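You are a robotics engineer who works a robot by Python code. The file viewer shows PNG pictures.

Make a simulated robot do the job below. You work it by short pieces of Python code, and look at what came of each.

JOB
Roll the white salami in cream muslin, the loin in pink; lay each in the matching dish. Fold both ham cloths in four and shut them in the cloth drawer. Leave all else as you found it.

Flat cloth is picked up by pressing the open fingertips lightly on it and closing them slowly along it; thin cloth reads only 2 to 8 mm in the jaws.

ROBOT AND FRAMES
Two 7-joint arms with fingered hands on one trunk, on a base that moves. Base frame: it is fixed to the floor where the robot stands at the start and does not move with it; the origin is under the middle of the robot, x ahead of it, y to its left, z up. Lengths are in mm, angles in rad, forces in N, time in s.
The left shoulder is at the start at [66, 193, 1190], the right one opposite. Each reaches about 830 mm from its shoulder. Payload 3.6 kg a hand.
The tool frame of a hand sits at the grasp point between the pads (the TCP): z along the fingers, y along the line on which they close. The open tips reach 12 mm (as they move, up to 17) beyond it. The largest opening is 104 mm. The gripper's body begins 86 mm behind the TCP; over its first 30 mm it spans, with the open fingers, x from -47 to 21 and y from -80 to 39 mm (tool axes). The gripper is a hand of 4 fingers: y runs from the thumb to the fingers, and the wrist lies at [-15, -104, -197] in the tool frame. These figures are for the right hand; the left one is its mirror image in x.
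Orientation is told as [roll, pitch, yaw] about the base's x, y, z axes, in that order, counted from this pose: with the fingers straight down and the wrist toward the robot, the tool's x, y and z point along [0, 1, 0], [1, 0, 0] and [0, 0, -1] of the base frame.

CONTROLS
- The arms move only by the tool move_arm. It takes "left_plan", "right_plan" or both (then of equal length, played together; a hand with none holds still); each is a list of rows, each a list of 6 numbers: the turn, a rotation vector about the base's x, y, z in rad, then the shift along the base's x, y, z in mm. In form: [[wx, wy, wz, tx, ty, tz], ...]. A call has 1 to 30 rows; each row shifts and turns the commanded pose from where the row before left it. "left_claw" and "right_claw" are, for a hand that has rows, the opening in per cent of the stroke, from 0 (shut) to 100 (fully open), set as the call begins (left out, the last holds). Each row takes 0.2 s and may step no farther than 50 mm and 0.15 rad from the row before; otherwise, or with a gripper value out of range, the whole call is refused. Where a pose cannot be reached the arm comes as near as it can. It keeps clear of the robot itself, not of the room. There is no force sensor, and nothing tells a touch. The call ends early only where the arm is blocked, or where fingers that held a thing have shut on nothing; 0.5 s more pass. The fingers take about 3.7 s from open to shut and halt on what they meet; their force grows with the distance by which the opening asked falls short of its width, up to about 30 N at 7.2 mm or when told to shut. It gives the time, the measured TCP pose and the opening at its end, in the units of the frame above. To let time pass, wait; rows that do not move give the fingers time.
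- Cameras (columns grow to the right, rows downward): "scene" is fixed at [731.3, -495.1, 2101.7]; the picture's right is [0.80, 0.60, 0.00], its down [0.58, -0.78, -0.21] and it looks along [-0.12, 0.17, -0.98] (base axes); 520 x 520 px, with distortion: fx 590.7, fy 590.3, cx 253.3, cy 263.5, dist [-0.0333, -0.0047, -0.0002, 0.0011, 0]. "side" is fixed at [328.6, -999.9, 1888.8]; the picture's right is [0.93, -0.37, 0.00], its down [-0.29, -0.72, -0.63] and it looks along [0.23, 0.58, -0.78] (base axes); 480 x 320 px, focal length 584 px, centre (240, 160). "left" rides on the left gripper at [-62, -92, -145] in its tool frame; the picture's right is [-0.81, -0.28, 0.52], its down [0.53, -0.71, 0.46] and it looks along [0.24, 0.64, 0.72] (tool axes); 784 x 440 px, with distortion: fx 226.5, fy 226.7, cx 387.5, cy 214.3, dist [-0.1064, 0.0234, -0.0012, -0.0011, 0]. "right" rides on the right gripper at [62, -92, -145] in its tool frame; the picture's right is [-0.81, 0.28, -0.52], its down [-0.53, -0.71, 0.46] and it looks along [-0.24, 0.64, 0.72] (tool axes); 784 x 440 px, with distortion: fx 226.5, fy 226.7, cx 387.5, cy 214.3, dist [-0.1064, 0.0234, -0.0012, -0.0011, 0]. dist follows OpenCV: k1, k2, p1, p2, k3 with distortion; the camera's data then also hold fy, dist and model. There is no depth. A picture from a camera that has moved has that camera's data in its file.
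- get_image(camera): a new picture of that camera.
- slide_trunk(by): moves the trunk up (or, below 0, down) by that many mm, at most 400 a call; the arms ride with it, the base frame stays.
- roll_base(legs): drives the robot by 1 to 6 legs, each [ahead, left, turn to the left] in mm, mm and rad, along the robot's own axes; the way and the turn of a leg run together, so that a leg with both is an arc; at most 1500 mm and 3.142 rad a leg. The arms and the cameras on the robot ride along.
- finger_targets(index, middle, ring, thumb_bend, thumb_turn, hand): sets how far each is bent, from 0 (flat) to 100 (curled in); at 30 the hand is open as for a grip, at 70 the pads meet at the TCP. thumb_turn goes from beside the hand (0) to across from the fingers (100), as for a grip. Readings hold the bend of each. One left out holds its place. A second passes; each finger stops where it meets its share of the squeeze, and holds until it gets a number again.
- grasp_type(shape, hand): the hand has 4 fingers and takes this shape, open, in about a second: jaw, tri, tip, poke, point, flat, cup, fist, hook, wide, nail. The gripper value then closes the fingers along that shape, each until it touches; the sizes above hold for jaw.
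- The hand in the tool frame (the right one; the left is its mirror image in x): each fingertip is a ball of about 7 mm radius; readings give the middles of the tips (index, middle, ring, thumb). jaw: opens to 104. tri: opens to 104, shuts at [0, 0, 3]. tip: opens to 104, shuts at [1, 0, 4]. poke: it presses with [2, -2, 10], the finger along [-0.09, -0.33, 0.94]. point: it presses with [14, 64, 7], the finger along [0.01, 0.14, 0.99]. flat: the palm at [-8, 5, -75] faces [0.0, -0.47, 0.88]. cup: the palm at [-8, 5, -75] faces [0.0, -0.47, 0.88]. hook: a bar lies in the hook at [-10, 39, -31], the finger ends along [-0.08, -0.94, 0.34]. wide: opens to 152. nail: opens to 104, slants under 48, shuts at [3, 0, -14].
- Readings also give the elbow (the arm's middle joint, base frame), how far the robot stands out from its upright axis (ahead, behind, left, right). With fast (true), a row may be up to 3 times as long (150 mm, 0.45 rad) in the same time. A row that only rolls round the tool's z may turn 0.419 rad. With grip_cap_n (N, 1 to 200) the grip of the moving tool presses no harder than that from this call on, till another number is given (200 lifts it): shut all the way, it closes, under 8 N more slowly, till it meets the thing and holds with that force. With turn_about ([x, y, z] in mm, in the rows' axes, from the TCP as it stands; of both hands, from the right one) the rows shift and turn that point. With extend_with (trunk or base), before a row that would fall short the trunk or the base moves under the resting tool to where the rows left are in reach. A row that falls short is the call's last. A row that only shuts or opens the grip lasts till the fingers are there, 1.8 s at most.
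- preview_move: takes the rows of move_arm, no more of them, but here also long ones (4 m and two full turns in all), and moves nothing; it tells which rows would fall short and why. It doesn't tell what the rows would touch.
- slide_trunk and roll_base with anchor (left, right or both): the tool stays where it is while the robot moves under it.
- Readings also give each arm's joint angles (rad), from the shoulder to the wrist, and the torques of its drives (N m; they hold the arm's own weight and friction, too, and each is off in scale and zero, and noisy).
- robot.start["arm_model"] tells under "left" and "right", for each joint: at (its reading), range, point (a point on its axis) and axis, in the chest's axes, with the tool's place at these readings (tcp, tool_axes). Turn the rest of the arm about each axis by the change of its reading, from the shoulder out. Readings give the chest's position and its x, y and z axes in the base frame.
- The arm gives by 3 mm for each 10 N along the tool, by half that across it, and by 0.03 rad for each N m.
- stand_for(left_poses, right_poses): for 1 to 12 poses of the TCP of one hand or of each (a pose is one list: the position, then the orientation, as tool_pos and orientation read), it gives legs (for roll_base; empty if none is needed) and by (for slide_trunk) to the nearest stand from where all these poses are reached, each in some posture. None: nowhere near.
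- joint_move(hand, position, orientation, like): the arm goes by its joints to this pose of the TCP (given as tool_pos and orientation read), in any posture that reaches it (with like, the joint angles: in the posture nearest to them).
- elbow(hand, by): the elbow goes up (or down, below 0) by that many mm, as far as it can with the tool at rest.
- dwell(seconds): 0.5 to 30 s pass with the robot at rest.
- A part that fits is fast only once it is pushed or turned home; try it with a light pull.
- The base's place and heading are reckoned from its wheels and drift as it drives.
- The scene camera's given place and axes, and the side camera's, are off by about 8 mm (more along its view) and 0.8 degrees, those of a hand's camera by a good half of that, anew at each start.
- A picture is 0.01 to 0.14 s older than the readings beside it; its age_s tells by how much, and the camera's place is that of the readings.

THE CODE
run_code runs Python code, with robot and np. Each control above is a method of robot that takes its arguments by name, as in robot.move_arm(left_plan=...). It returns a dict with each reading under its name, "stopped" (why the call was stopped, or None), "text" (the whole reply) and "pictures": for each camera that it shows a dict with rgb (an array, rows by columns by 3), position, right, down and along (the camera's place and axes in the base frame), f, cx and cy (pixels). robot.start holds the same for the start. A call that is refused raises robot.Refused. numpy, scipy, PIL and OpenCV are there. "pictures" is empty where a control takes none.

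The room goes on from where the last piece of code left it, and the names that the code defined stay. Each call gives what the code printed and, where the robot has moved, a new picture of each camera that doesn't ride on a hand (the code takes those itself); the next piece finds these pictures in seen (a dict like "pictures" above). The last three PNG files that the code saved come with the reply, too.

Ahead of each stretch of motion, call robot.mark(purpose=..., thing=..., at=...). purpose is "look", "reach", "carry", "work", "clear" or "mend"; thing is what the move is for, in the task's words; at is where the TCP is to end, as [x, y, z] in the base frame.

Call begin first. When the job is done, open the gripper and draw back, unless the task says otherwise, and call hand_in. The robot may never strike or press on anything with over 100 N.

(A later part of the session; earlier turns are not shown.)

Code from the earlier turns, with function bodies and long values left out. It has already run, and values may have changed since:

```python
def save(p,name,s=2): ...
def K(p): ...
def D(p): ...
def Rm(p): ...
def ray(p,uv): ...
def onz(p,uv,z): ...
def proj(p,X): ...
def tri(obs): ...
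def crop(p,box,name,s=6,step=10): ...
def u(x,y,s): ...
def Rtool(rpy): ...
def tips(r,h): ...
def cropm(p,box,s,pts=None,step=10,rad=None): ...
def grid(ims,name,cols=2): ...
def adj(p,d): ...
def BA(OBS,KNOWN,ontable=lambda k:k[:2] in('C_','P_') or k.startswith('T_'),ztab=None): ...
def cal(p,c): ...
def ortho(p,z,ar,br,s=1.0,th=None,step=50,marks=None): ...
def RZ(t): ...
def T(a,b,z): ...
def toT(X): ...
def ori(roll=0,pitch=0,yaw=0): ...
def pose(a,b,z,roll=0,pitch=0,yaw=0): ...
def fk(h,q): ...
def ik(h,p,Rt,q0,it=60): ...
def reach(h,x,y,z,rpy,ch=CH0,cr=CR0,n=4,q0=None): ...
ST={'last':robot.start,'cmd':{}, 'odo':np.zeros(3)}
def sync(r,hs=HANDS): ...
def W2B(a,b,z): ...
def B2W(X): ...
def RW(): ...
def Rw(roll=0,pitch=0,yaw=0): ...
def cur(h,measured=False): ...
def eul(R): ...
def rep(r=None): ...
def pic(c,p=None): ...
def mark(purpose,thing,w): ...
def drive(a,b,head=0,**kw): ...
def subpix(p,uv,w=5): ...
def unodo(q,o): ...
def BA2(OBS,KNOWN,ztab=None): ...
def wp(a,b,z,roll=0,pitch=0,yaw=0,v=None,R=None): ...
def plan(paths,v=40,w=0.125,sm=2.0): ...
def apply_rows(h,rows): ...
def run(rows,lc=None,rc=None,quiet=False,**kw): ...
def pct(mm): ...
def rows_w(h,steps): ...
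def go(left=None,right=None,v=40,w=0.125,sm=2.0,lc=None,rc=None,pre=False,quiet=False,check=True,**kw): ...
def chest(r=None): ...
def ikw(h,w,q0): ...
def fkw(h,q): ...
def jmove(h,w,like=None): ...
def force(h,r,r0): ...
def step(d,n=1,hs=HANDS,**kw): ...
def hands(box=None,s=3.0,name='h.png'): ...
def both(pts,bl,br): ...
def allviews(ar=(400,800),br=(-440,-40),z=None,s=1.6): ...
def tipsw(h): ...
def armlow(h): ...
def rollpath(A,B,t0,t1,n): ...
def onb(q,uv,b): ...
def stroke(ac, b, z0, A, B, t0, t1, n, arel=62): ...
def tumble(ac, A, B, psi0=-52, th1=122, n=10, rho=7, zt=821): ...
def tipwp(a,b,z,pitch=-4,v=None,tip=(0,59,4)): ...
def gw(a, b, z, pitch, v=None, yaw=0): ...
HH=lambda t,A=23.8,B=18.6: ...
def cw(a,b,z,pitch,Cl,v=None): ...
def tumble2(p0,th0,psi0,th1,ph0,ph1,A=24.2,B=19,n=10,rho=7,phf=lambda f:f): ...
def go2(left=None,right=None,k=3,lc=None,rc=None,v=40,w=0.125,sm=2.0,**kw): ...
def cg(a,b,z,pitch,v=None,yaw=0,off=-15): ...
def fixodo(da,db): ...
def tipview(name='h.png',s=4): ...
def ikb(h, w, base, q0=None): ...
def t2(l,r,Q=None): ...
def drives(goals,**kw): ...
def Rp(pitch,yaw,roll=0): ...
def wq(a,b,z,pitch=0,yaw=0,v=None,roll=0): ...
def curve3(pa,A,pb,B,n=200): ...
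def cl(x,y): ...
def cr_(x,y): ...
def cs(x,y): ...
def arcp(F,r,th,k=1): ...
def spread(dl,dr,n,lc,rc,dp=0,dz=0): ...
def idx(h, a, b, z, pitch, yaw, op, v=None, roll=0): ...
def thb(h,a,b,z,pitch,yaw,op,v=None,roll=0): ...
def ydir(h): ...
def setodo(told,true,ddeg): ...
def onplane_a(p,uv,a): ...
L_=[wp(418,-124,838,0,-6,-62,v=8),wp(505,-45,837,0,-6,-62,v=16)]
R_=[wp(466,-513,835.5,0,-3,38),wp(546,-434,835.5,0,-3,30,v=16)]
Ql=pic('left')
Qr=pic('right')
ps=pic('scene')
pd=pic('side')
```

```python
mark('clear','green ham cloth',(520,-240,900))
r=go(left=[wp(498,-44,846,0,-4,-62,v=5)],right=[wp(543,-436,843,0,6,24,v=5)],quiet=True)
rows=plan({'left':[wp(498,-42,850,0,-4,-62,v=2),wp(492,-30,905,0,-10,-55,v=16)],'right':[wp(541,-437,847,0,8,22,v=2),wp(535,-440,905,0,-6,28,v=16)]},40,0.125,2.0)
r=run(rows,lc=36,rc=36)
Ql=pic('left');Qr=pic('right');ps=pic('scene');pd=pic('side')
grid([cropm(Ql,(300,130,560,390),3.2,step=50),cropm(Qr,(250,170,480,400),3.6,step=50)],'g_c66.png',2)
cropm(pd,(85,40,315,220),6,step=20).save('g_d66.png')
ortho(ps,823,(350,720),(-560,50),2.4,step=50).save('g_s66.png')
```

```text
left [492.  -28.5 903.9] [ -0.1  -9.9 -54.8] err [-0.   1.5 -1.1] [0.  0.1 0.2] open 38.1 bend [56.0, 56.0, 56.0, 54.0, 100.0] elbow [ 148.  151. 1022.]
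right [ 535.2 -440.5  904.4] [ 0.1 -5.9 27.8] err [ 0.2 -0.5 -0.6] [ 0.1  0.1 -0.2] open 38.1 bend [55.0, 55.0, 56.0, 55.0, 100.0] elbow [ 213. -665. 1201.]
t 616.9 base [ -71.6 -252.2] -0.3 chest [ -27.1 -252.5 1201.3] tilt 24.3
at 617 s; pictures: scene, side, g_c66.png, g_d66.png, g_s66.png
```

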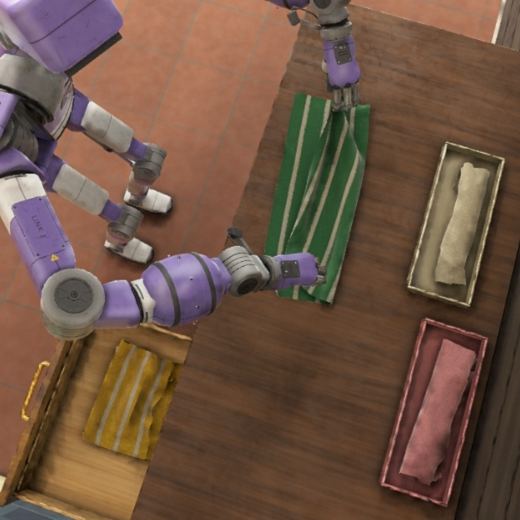

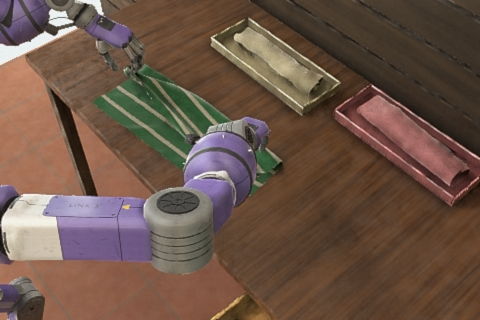

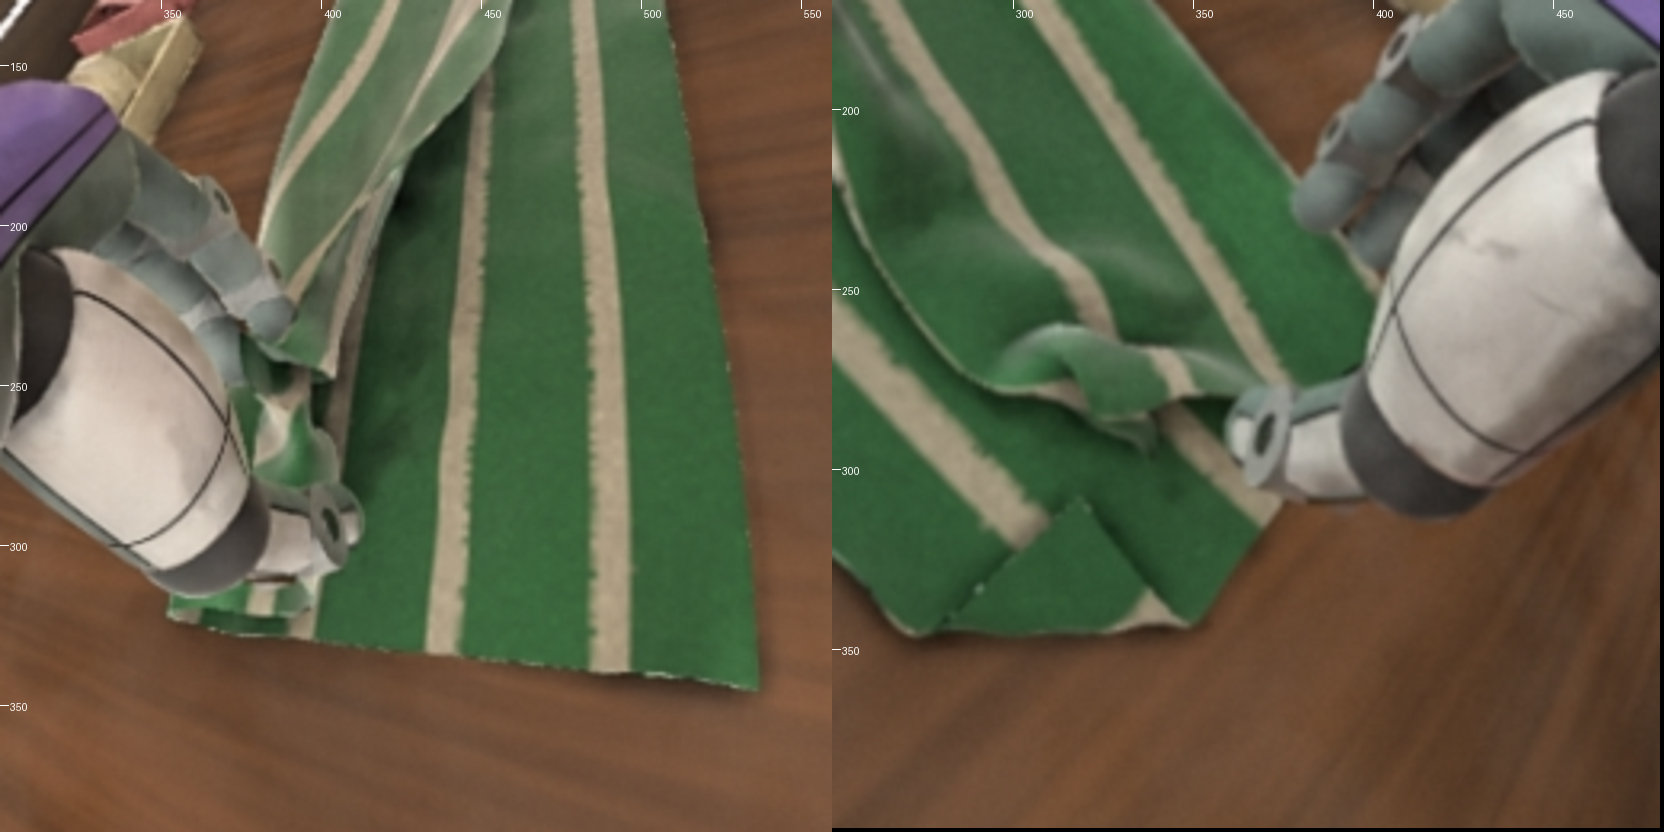

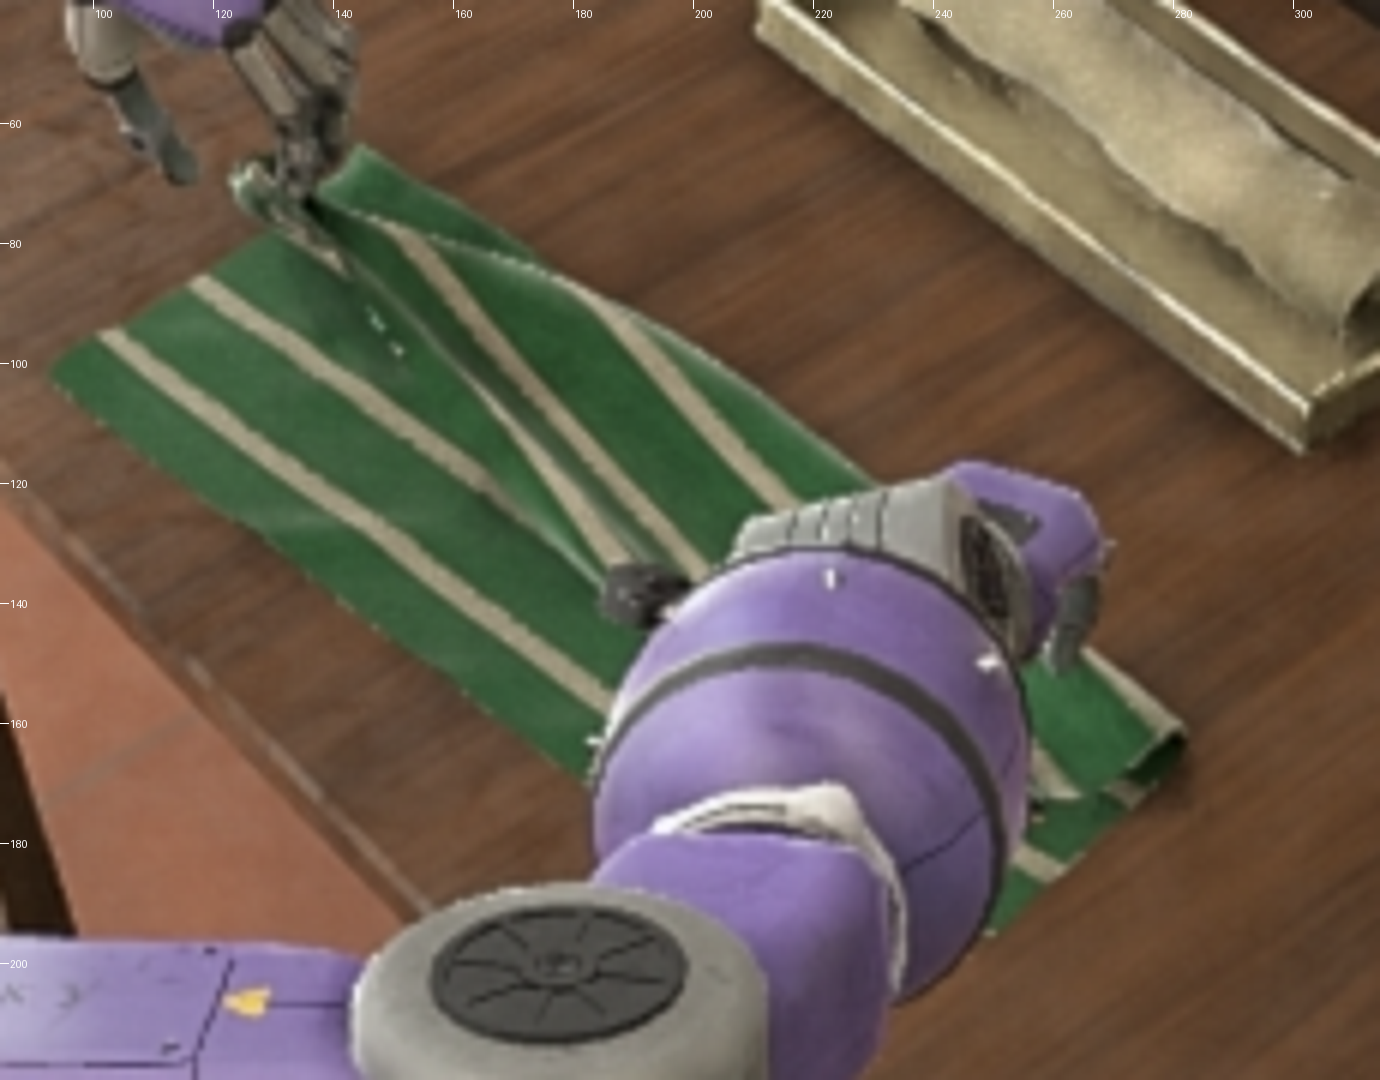

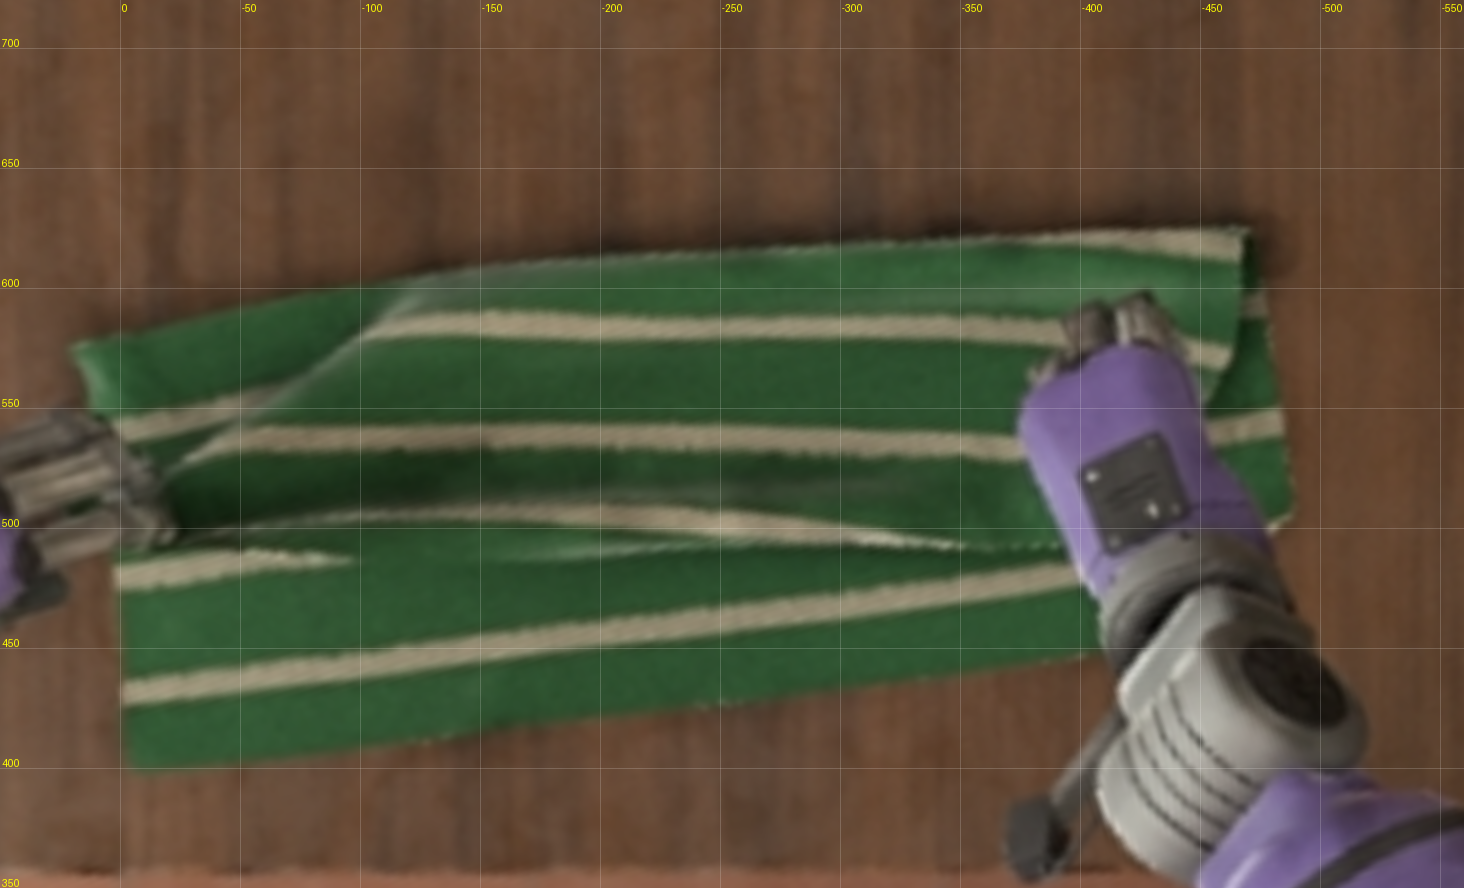

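```python
grid([cropm(Ql,(430,40,540,130),8,step=10),cropm(Qr,(270,240,370,320),8,step=10)],'g_c67.png',2)
ortho(Qr,840,(430,640),(-520,-330),4,step=20).save('g_o67.png')
print(toT(Qr['position']),toT(Ql['position']))
q0=ST['last']['right_joint angles']
for h,b,y in (('right',-450,10),('left',-30,-10)):
    for w_ in [wp(350,b,836,0,-60,y),wp(320,b,830,0,-60,y),wp(685,b,845,0,-15,y),wp(700,b,850,0,-30,y),thb(h,700,b,830,-33,y,50)]:
        q,ep,er=ikw(h,w_,ST['last'][h+'_joint angles']);print(h,w_[0].round(),q.round(2),round(ep,1),fkw(h,q)[2][3].round())
```

```text
[ 421.3 -437.5 1029.9] [ 374.6   29.2 1030.5]
right [ 350. -450.  836.] [ 0.7  1.1 -1.4  2.  -1.5 -1.2  2.3] 0.0 [  41. -707. 1028.]
right [ 320. -450.  830.] [ 0.7  1.1 -1.5  2.  -1.6 -1.3  2.3] 0.0 [  36. -709. 1030.]
right [ 685. -450.  845.] [ 1.9  0.4 -2.   0.8  1.4 -0.2  0.6] 0.1 [ 280. -545. 1129.]
right [ 700. -450.  850.] [ 1.6  0.5 -1.4  0.8  0.2 -0.2  1.1] 0.0 [ 252. -562. 1066.]
right [ 726. -445.  850.] [ 1.6  0.3 -1.4  0.5  0.3 -0.   1. ] 0.1 [ 267. -515. 1064.]
left [350. -30. 836.] [-0.1  0.6 -0.2  1.9  0.9  0.5 -0.5] 0.1 [-116.  117.  958.]
left [320. -30. 830.] [-0.2  0.7 -0.2  2.   0.9  0.6 -0.5] 0.0 [-131.  127.  973.]
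left [685. -30. 845.] [ 1.4  0.3 -0.5  0.7  0.7 -0.7 -0.1] 0.1 [ 250.   23. 1036.]
left [700. -30. 850.] [ 1.3  0.3 -0.4  0.8  0.8 -0.4 -0.3] 0.2 [ 229.   22. 1005.]
left [726. -35. 850.] [ 1.4  0.2 -0.4  0.5  1.3 -0.2 -0.8] 0.2 [ 258.   -2. 1037.]
at 617 s; pictures: g_c67.png, g_o67.png
```

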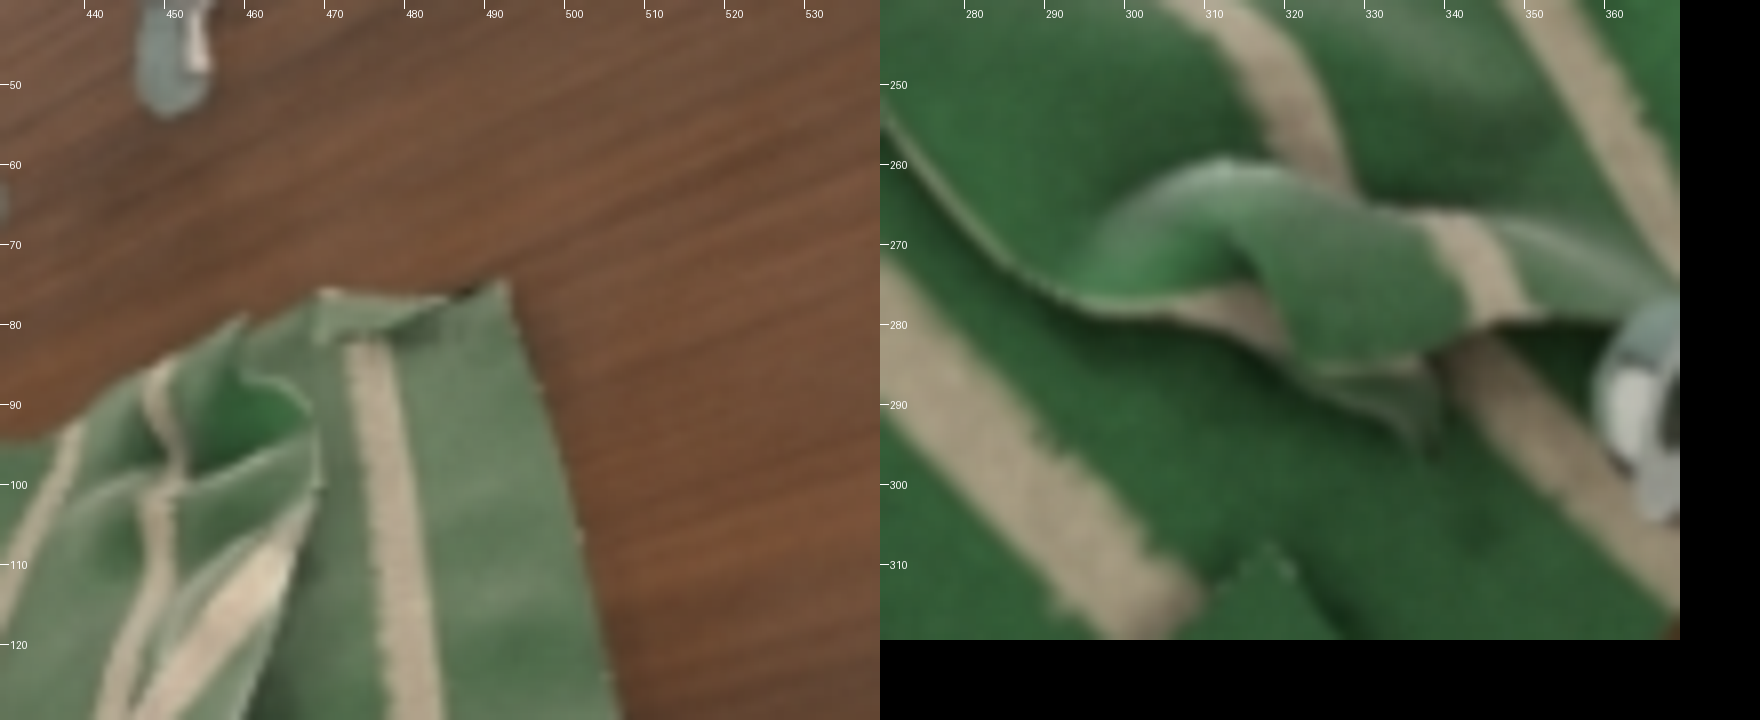

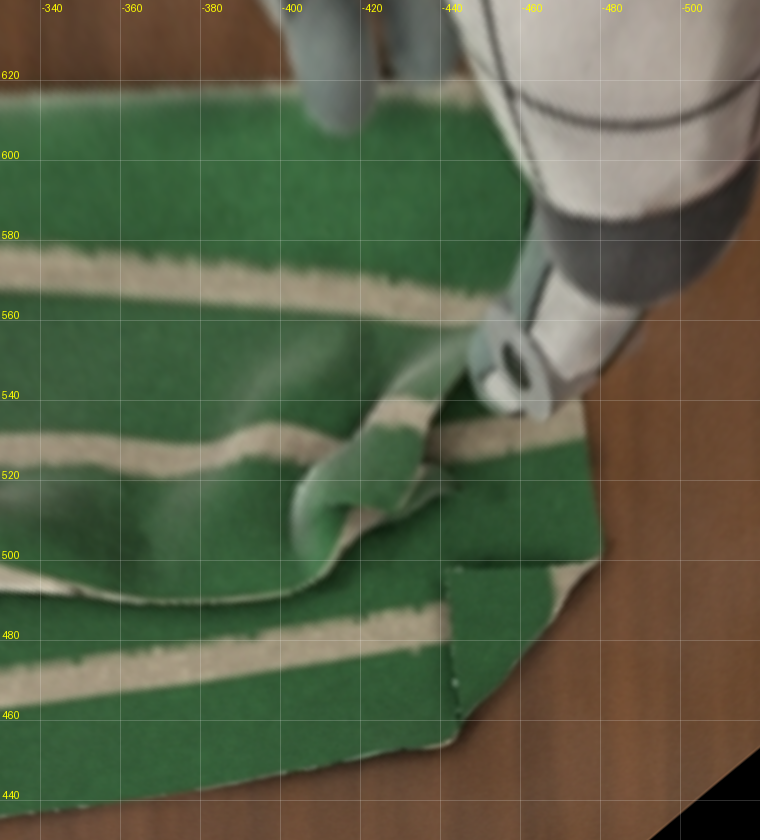

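```python
R_=[wp(510,-410,875,0,-3,14,v=18),wp(505,-404,837,0,-1,12,v=10)]
mark('mend','green ham cloth upper corner',R_[-1][0])
r=go(right=R_,quiet=True)
r=run({'right':[[0.]*6]*2},rc=0)
Qr=pic('right');Ql=pic('left')
print(tipsw('right'))
grid([cropm(Qr,(290,190,440,340),5,step=20),cropm(Ql,(410,30,540,140),6,step=20)],'g_c68.png',2)
```

```text
left [491.9 -28.7 903.6] [ -0.1  -9.8 -54.9] err [-0.1  1.3 -1.4] [0.1 0.2 0.1] open 38.9 bend [56.0, 56.0, 56.0, 54.0, 100.0] elbow [ 149.  151. 1021.]
right [ 504.5 -404.7  835.9] [-0.2 -1.3 11.9] err [-0.5 -0.7 -1.1] [-0.2 -0.4 -0.1] open 0.0 bend [71.0, 71.0, 72.0, 70.0, 100.0] elbow [ 233. -640. 1157.]
t 622.0 base [ -71.6 -252.2] -0.3 chest [ -26.9 -252.6 1200.6] tilt 24.4
[[ 504.4 -398.6  833.2]
 [ 508.8 -415.6  830.7]
 [ 509.5 -430.9  835.9]
 [ 499.2 -406.9  832.8]]
at 622 s; pictures: scene, side, g_c68.png
```

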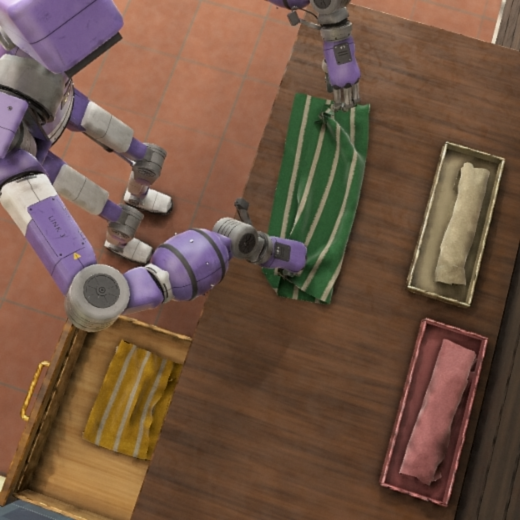

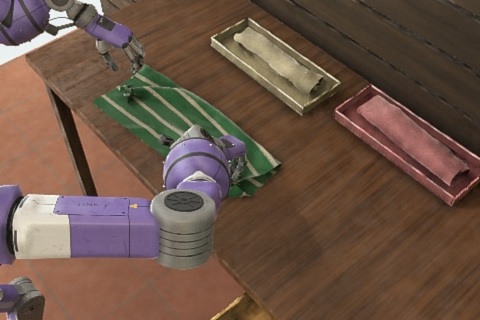

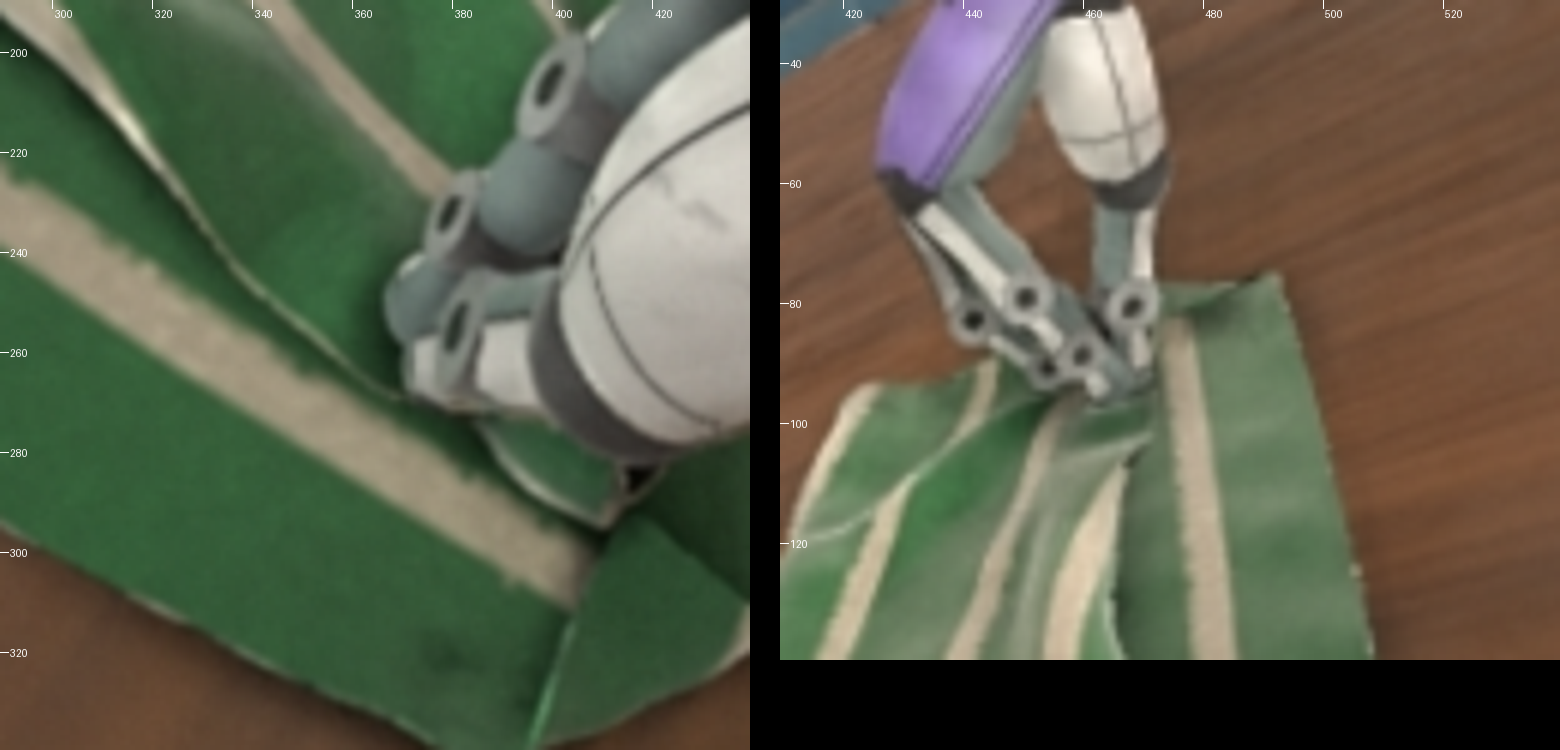

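```python
ps=pic('scene');pd=pic('side')
ortho(ps,825,(350,720),(-560,50),2.4,step=50).save('g_s69.png')
grid([cropm(Ql,(340,170,540,350),4.2,step=20),cropm(pd,(90,55,180,135),9,step=10)],'g_c69.png',2)
ortho(Ql,828,(380,640),(-200,40),4,step=20).save('g_o69.png')
```

```text
at 622 s; pictures: g_s69.png, g_c69.png, g_o69.png
```

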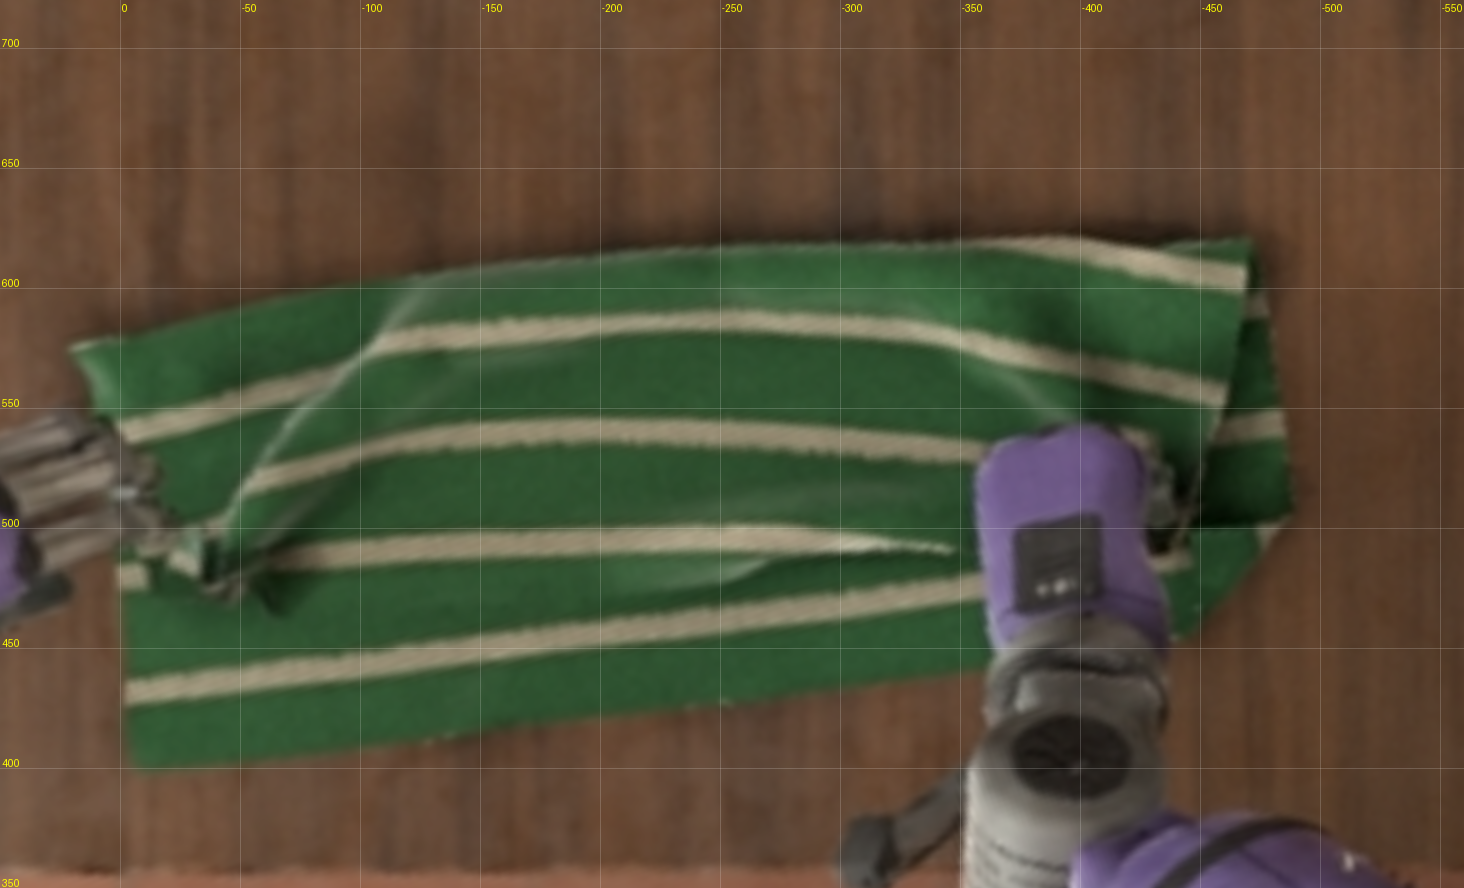

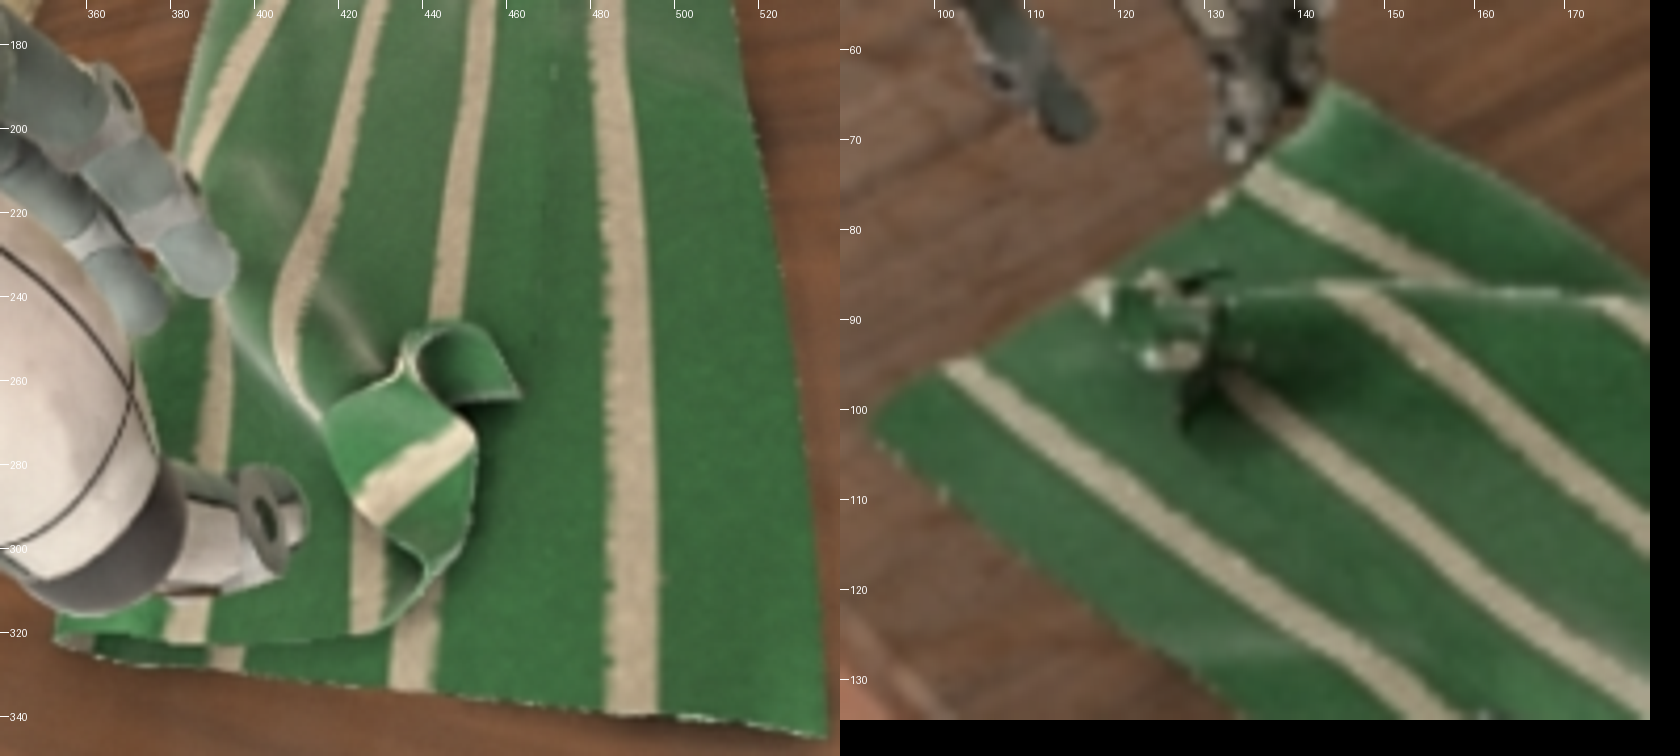

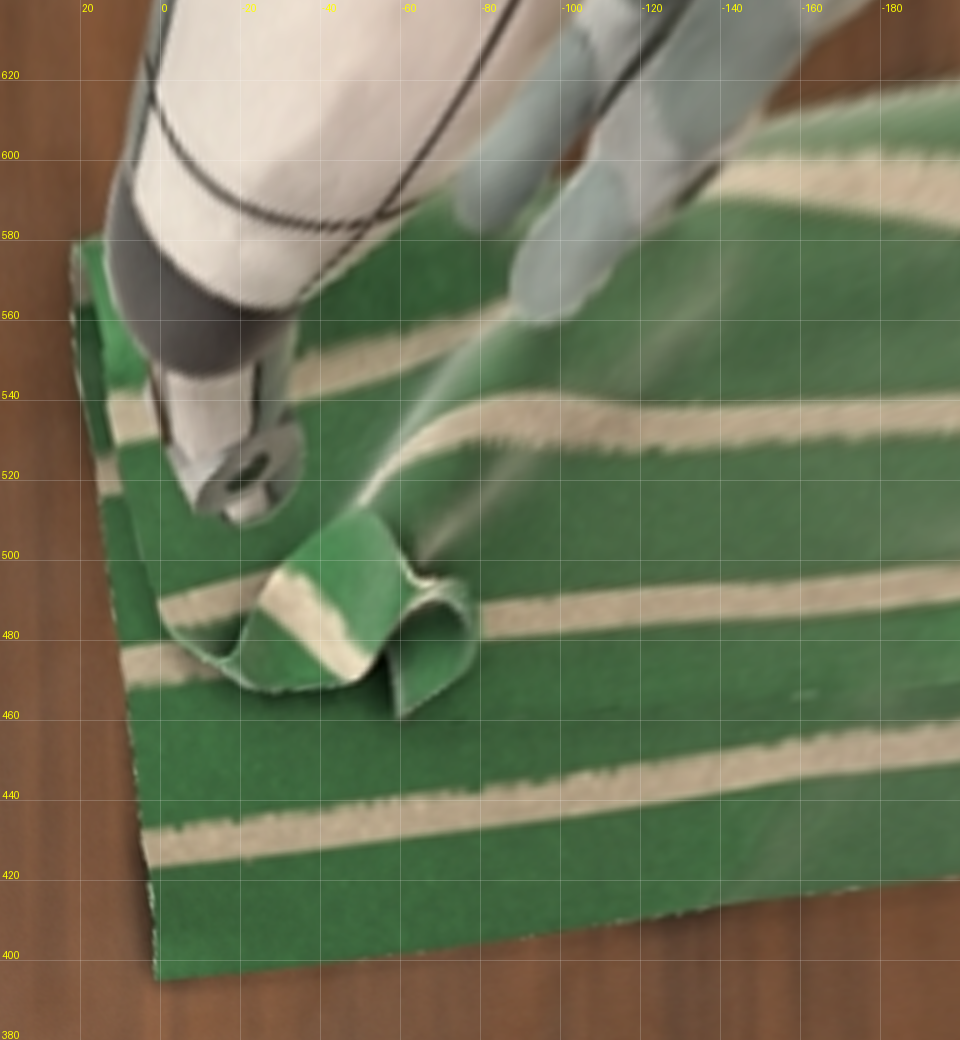

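```python
mark('clear','green ham cloth',(520,-420,900))
r=go2(right=[wp(505,-404,846,0,-1,12,v=6),wp(522,-425,895,0,-4,25,v=16)],k=1,rc=36)
Qr=pic('right');Ql=pic('left');pd=pic('side')
grid([cropm(Qr,(260,230,390,360),6,step=10),ortho(Qr,830,(430,600),(-510,-330),4.4,step=20)],'g_c70.png',2)
cropm(Ql,(410,50,520,140),8,step=10).save('g_c71.png')
```

```text
7 rows: every row is in reach
left [491.9 -28.7 903.4] [ -0.1  -9.8 -54.9] err [-0.1  1.3 -1.6] [0.1 0.2 0.1] open 38.9 bend [56.0, 56.0, 56.0, 54.0, 100.0] elbow [ 149.  151. 1022.]
right [ 522.1 -426.1  893.9] [-0.2 -3.9 25. ] err [ 0.1 -1.1 -1.1] [-0.3 -0.  -0. ] open 37.3 bend [56.0, 55.0, 56.0, 57.0, 100.0] elbow [ 218. -660. 1198.]
t 624.2 base [ -71.6 -252.2] -0.3 chest [ -27.1 -252.6 1201.3] tilt 24.4
at 624 s; pictures: scene, side, g_c70.png, g_c71.png
```

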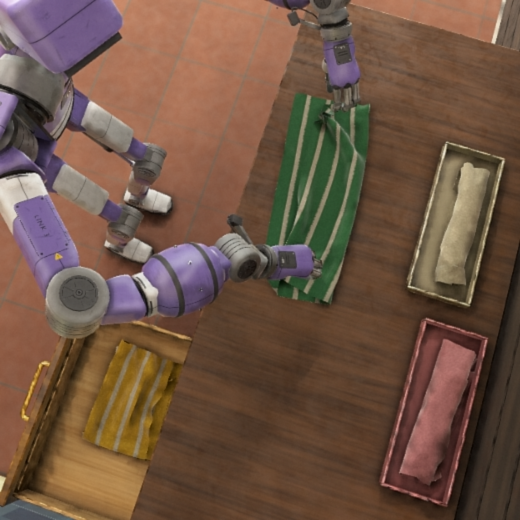

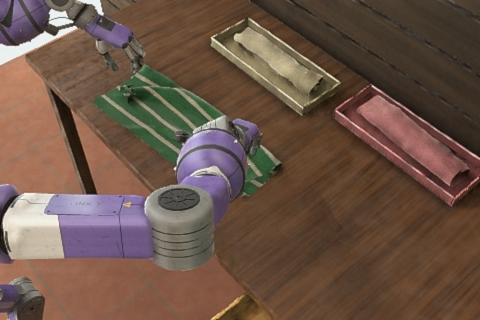

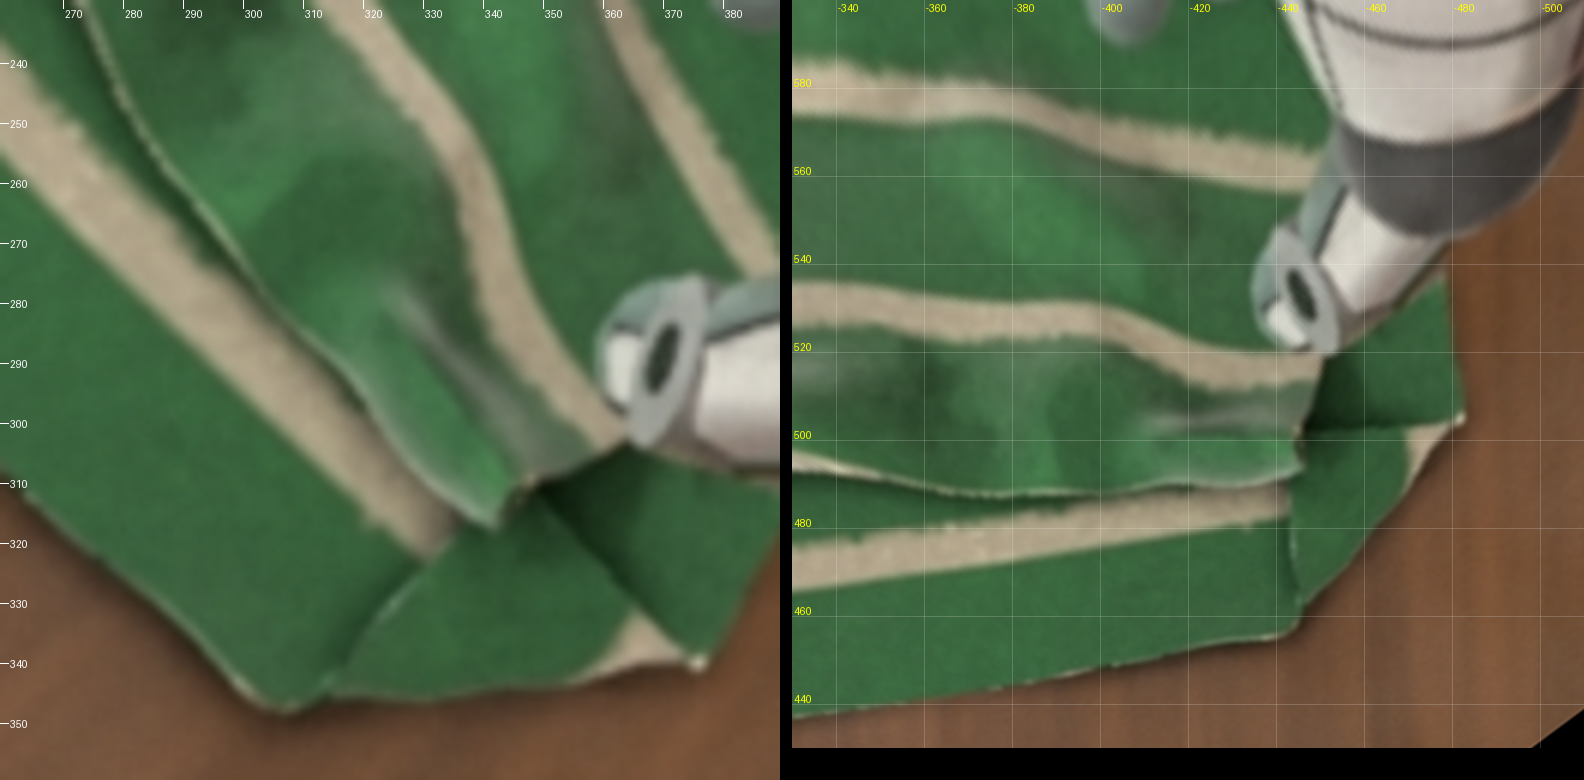

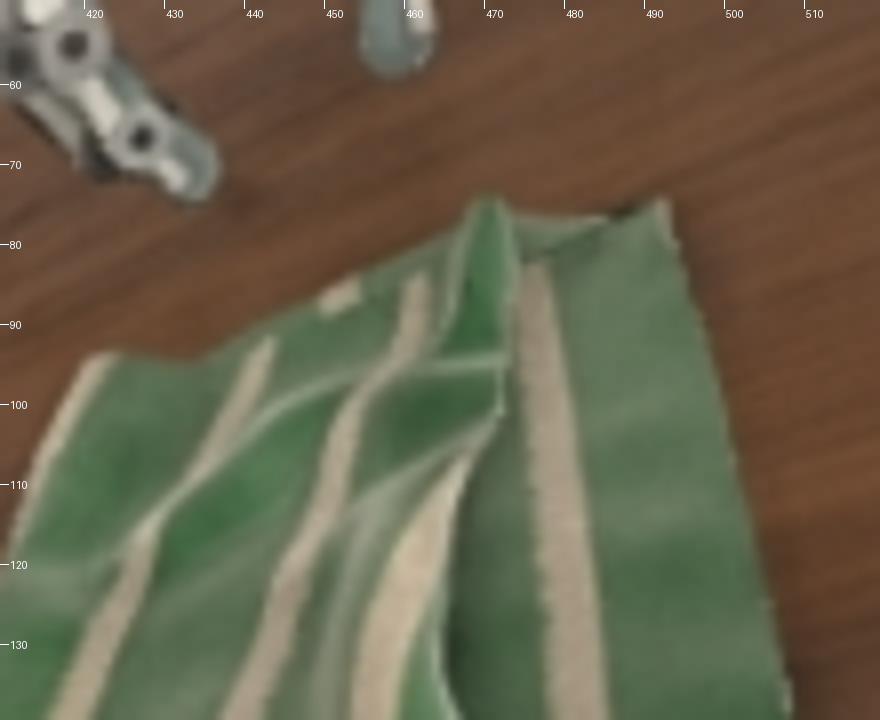

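```python
L_=[thb('left',450,-150,900,-22,-48,39,v=30),thb('left',447,-295,855,-28,-45,39,v=25),thb('left',447,-300,828.5,-28,-45,39,v=7)]
R_=[idx('right',528,-440,880,4,20,48),idx('right',519,-456,850,12,18,48),idx('right',517,-457,831,12,18,48)]
mark('mend','green ham cloth lower corner',R_[-1][0])
r=go(left=L_,right=R_,rc=48)
print(tipsw('right'),tipsw('left'))
Qr=pic('right');Ql=pic('left');pd=pic('side')
grid([cropm(Qr,(310,180,450,330),5.5,step=10),cropm(Ql,(370,60,560,330),3.2,step=20)],'g_c72.png',2)
```

```text
left [ 462.8 -314.1  843.7] [  0.1 -27.8 -45.1] err [-0.2  1.9 -0.3] [ 0.2  0.1 -0. ] open 38.6 bend [56.0, 56.0, 56.0, 55.0, 100.0] elbow [122.   5. 915.]
right [ 489.2 -472.1  840.5] [ 0.2 11.6 18.2] err [-0.7  0.  -1.1] [ 0.3 -0.4  0.2] open 48.6 bend [51.0, 51.0, 51.0, 53.0, 100.0] elbow [ 225. -652. 1191.]
t 628.0 base [ -71.7 -252.2] -0.3 chest [ -27.4 -252.5 1201.4] tilt 24.3
[[ 516.8 -457.7  830.4]
 [ 522.  -472.9  830.5]
 [ 527.6 -488.7  833.6]
 [ 458.5 -482.4  844.3]] [[ 476.6 -336.4  852.5]
 [ 487.9 -323.9  852.9]
 [ 499.3 -311.6  856.2]
 [ 446.9 -298.5  829.4]]
at 628 s; pictures: scene, side, g_c72.png
```

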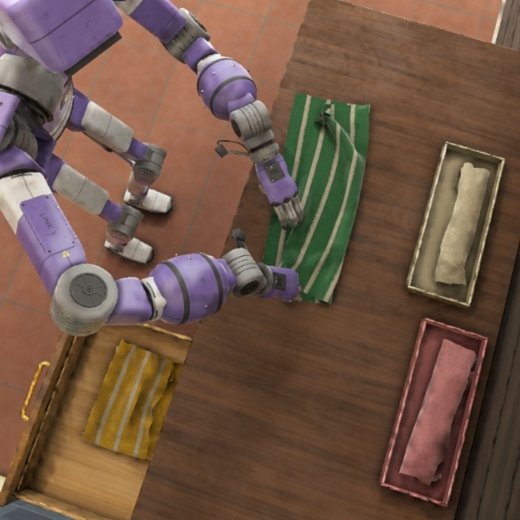

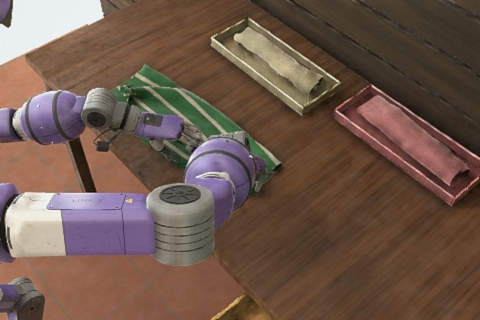

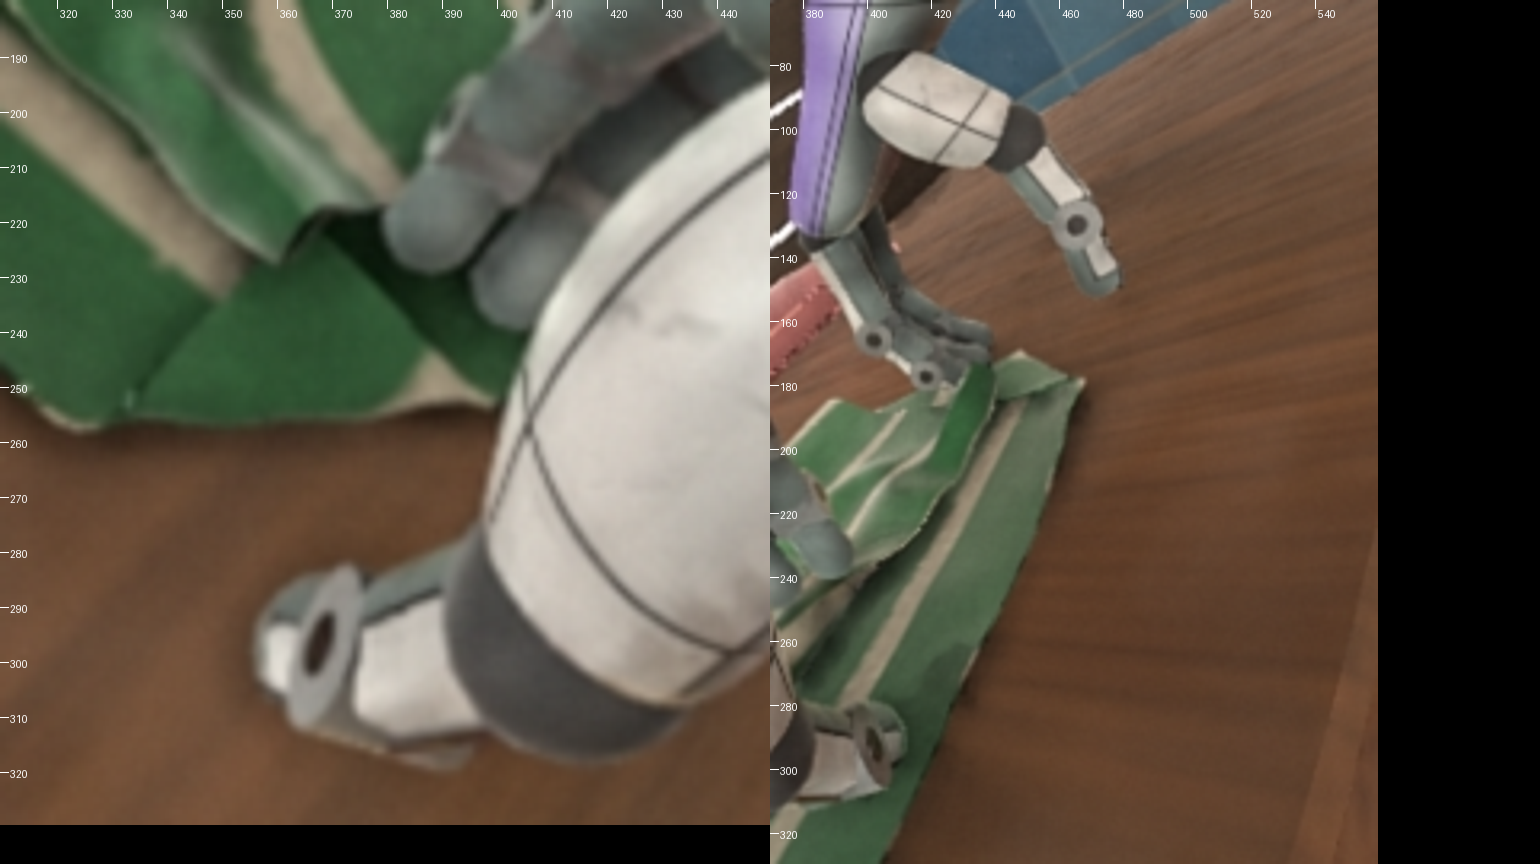

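```python
L_=[thb('left',447,-300,827.5,-28,-45,39)]
R_=[idx('right',490,-460,831.3,12,18,48,v=8),idx('right',466,-472,830.6,12,18,48,v=8)]
mark('work','green ham cloth lower corner',R_[-1][0])
r=go(left=L_,right=R_)
print(tipsw('right'))
Qr=pic('right');Ql=pic('left');pd=pic('side')
grid([cropm(Qr,(310,150,450,300),5.5,step=10),cropm(Ql,(390,130,520,260),6,step=20)],'g_c73.png',2)
```

```text
left [ 463.3 -314.7  844.6] [  0.1 -27.9 -45.1] err [0.3 1.3 1.6] [ 0.1 -0.  -0. ] open 37.5 bend [56.0, 56.0, 56.0, 56.0, 100.0] elbow [122.   5. 915.]
right [ 438.  -487.3  840.1] [ 0.2 11.7 18.2] err [-0.9 -0.2 -1.1] [ 0.3 -0.2  0.2] open 48.6 bend [51.0, 51.0, 51.0, 53.0, 100.0] elbow [ 191. -685. 1196.]
t 630.3 base [ -71.6 -252.2] -0.3 chest [ -27.3 -252.6 1201.3] tilt 24.3
[[ 465.6 -473.   829.9]
 [ 470.8 -488.1  830. ]
 [ 476.4 -503.9  833.1]
 [ 407.3 -497.6  843.9]]
at 630 s; pictures: scene, side, g_c73.png
```

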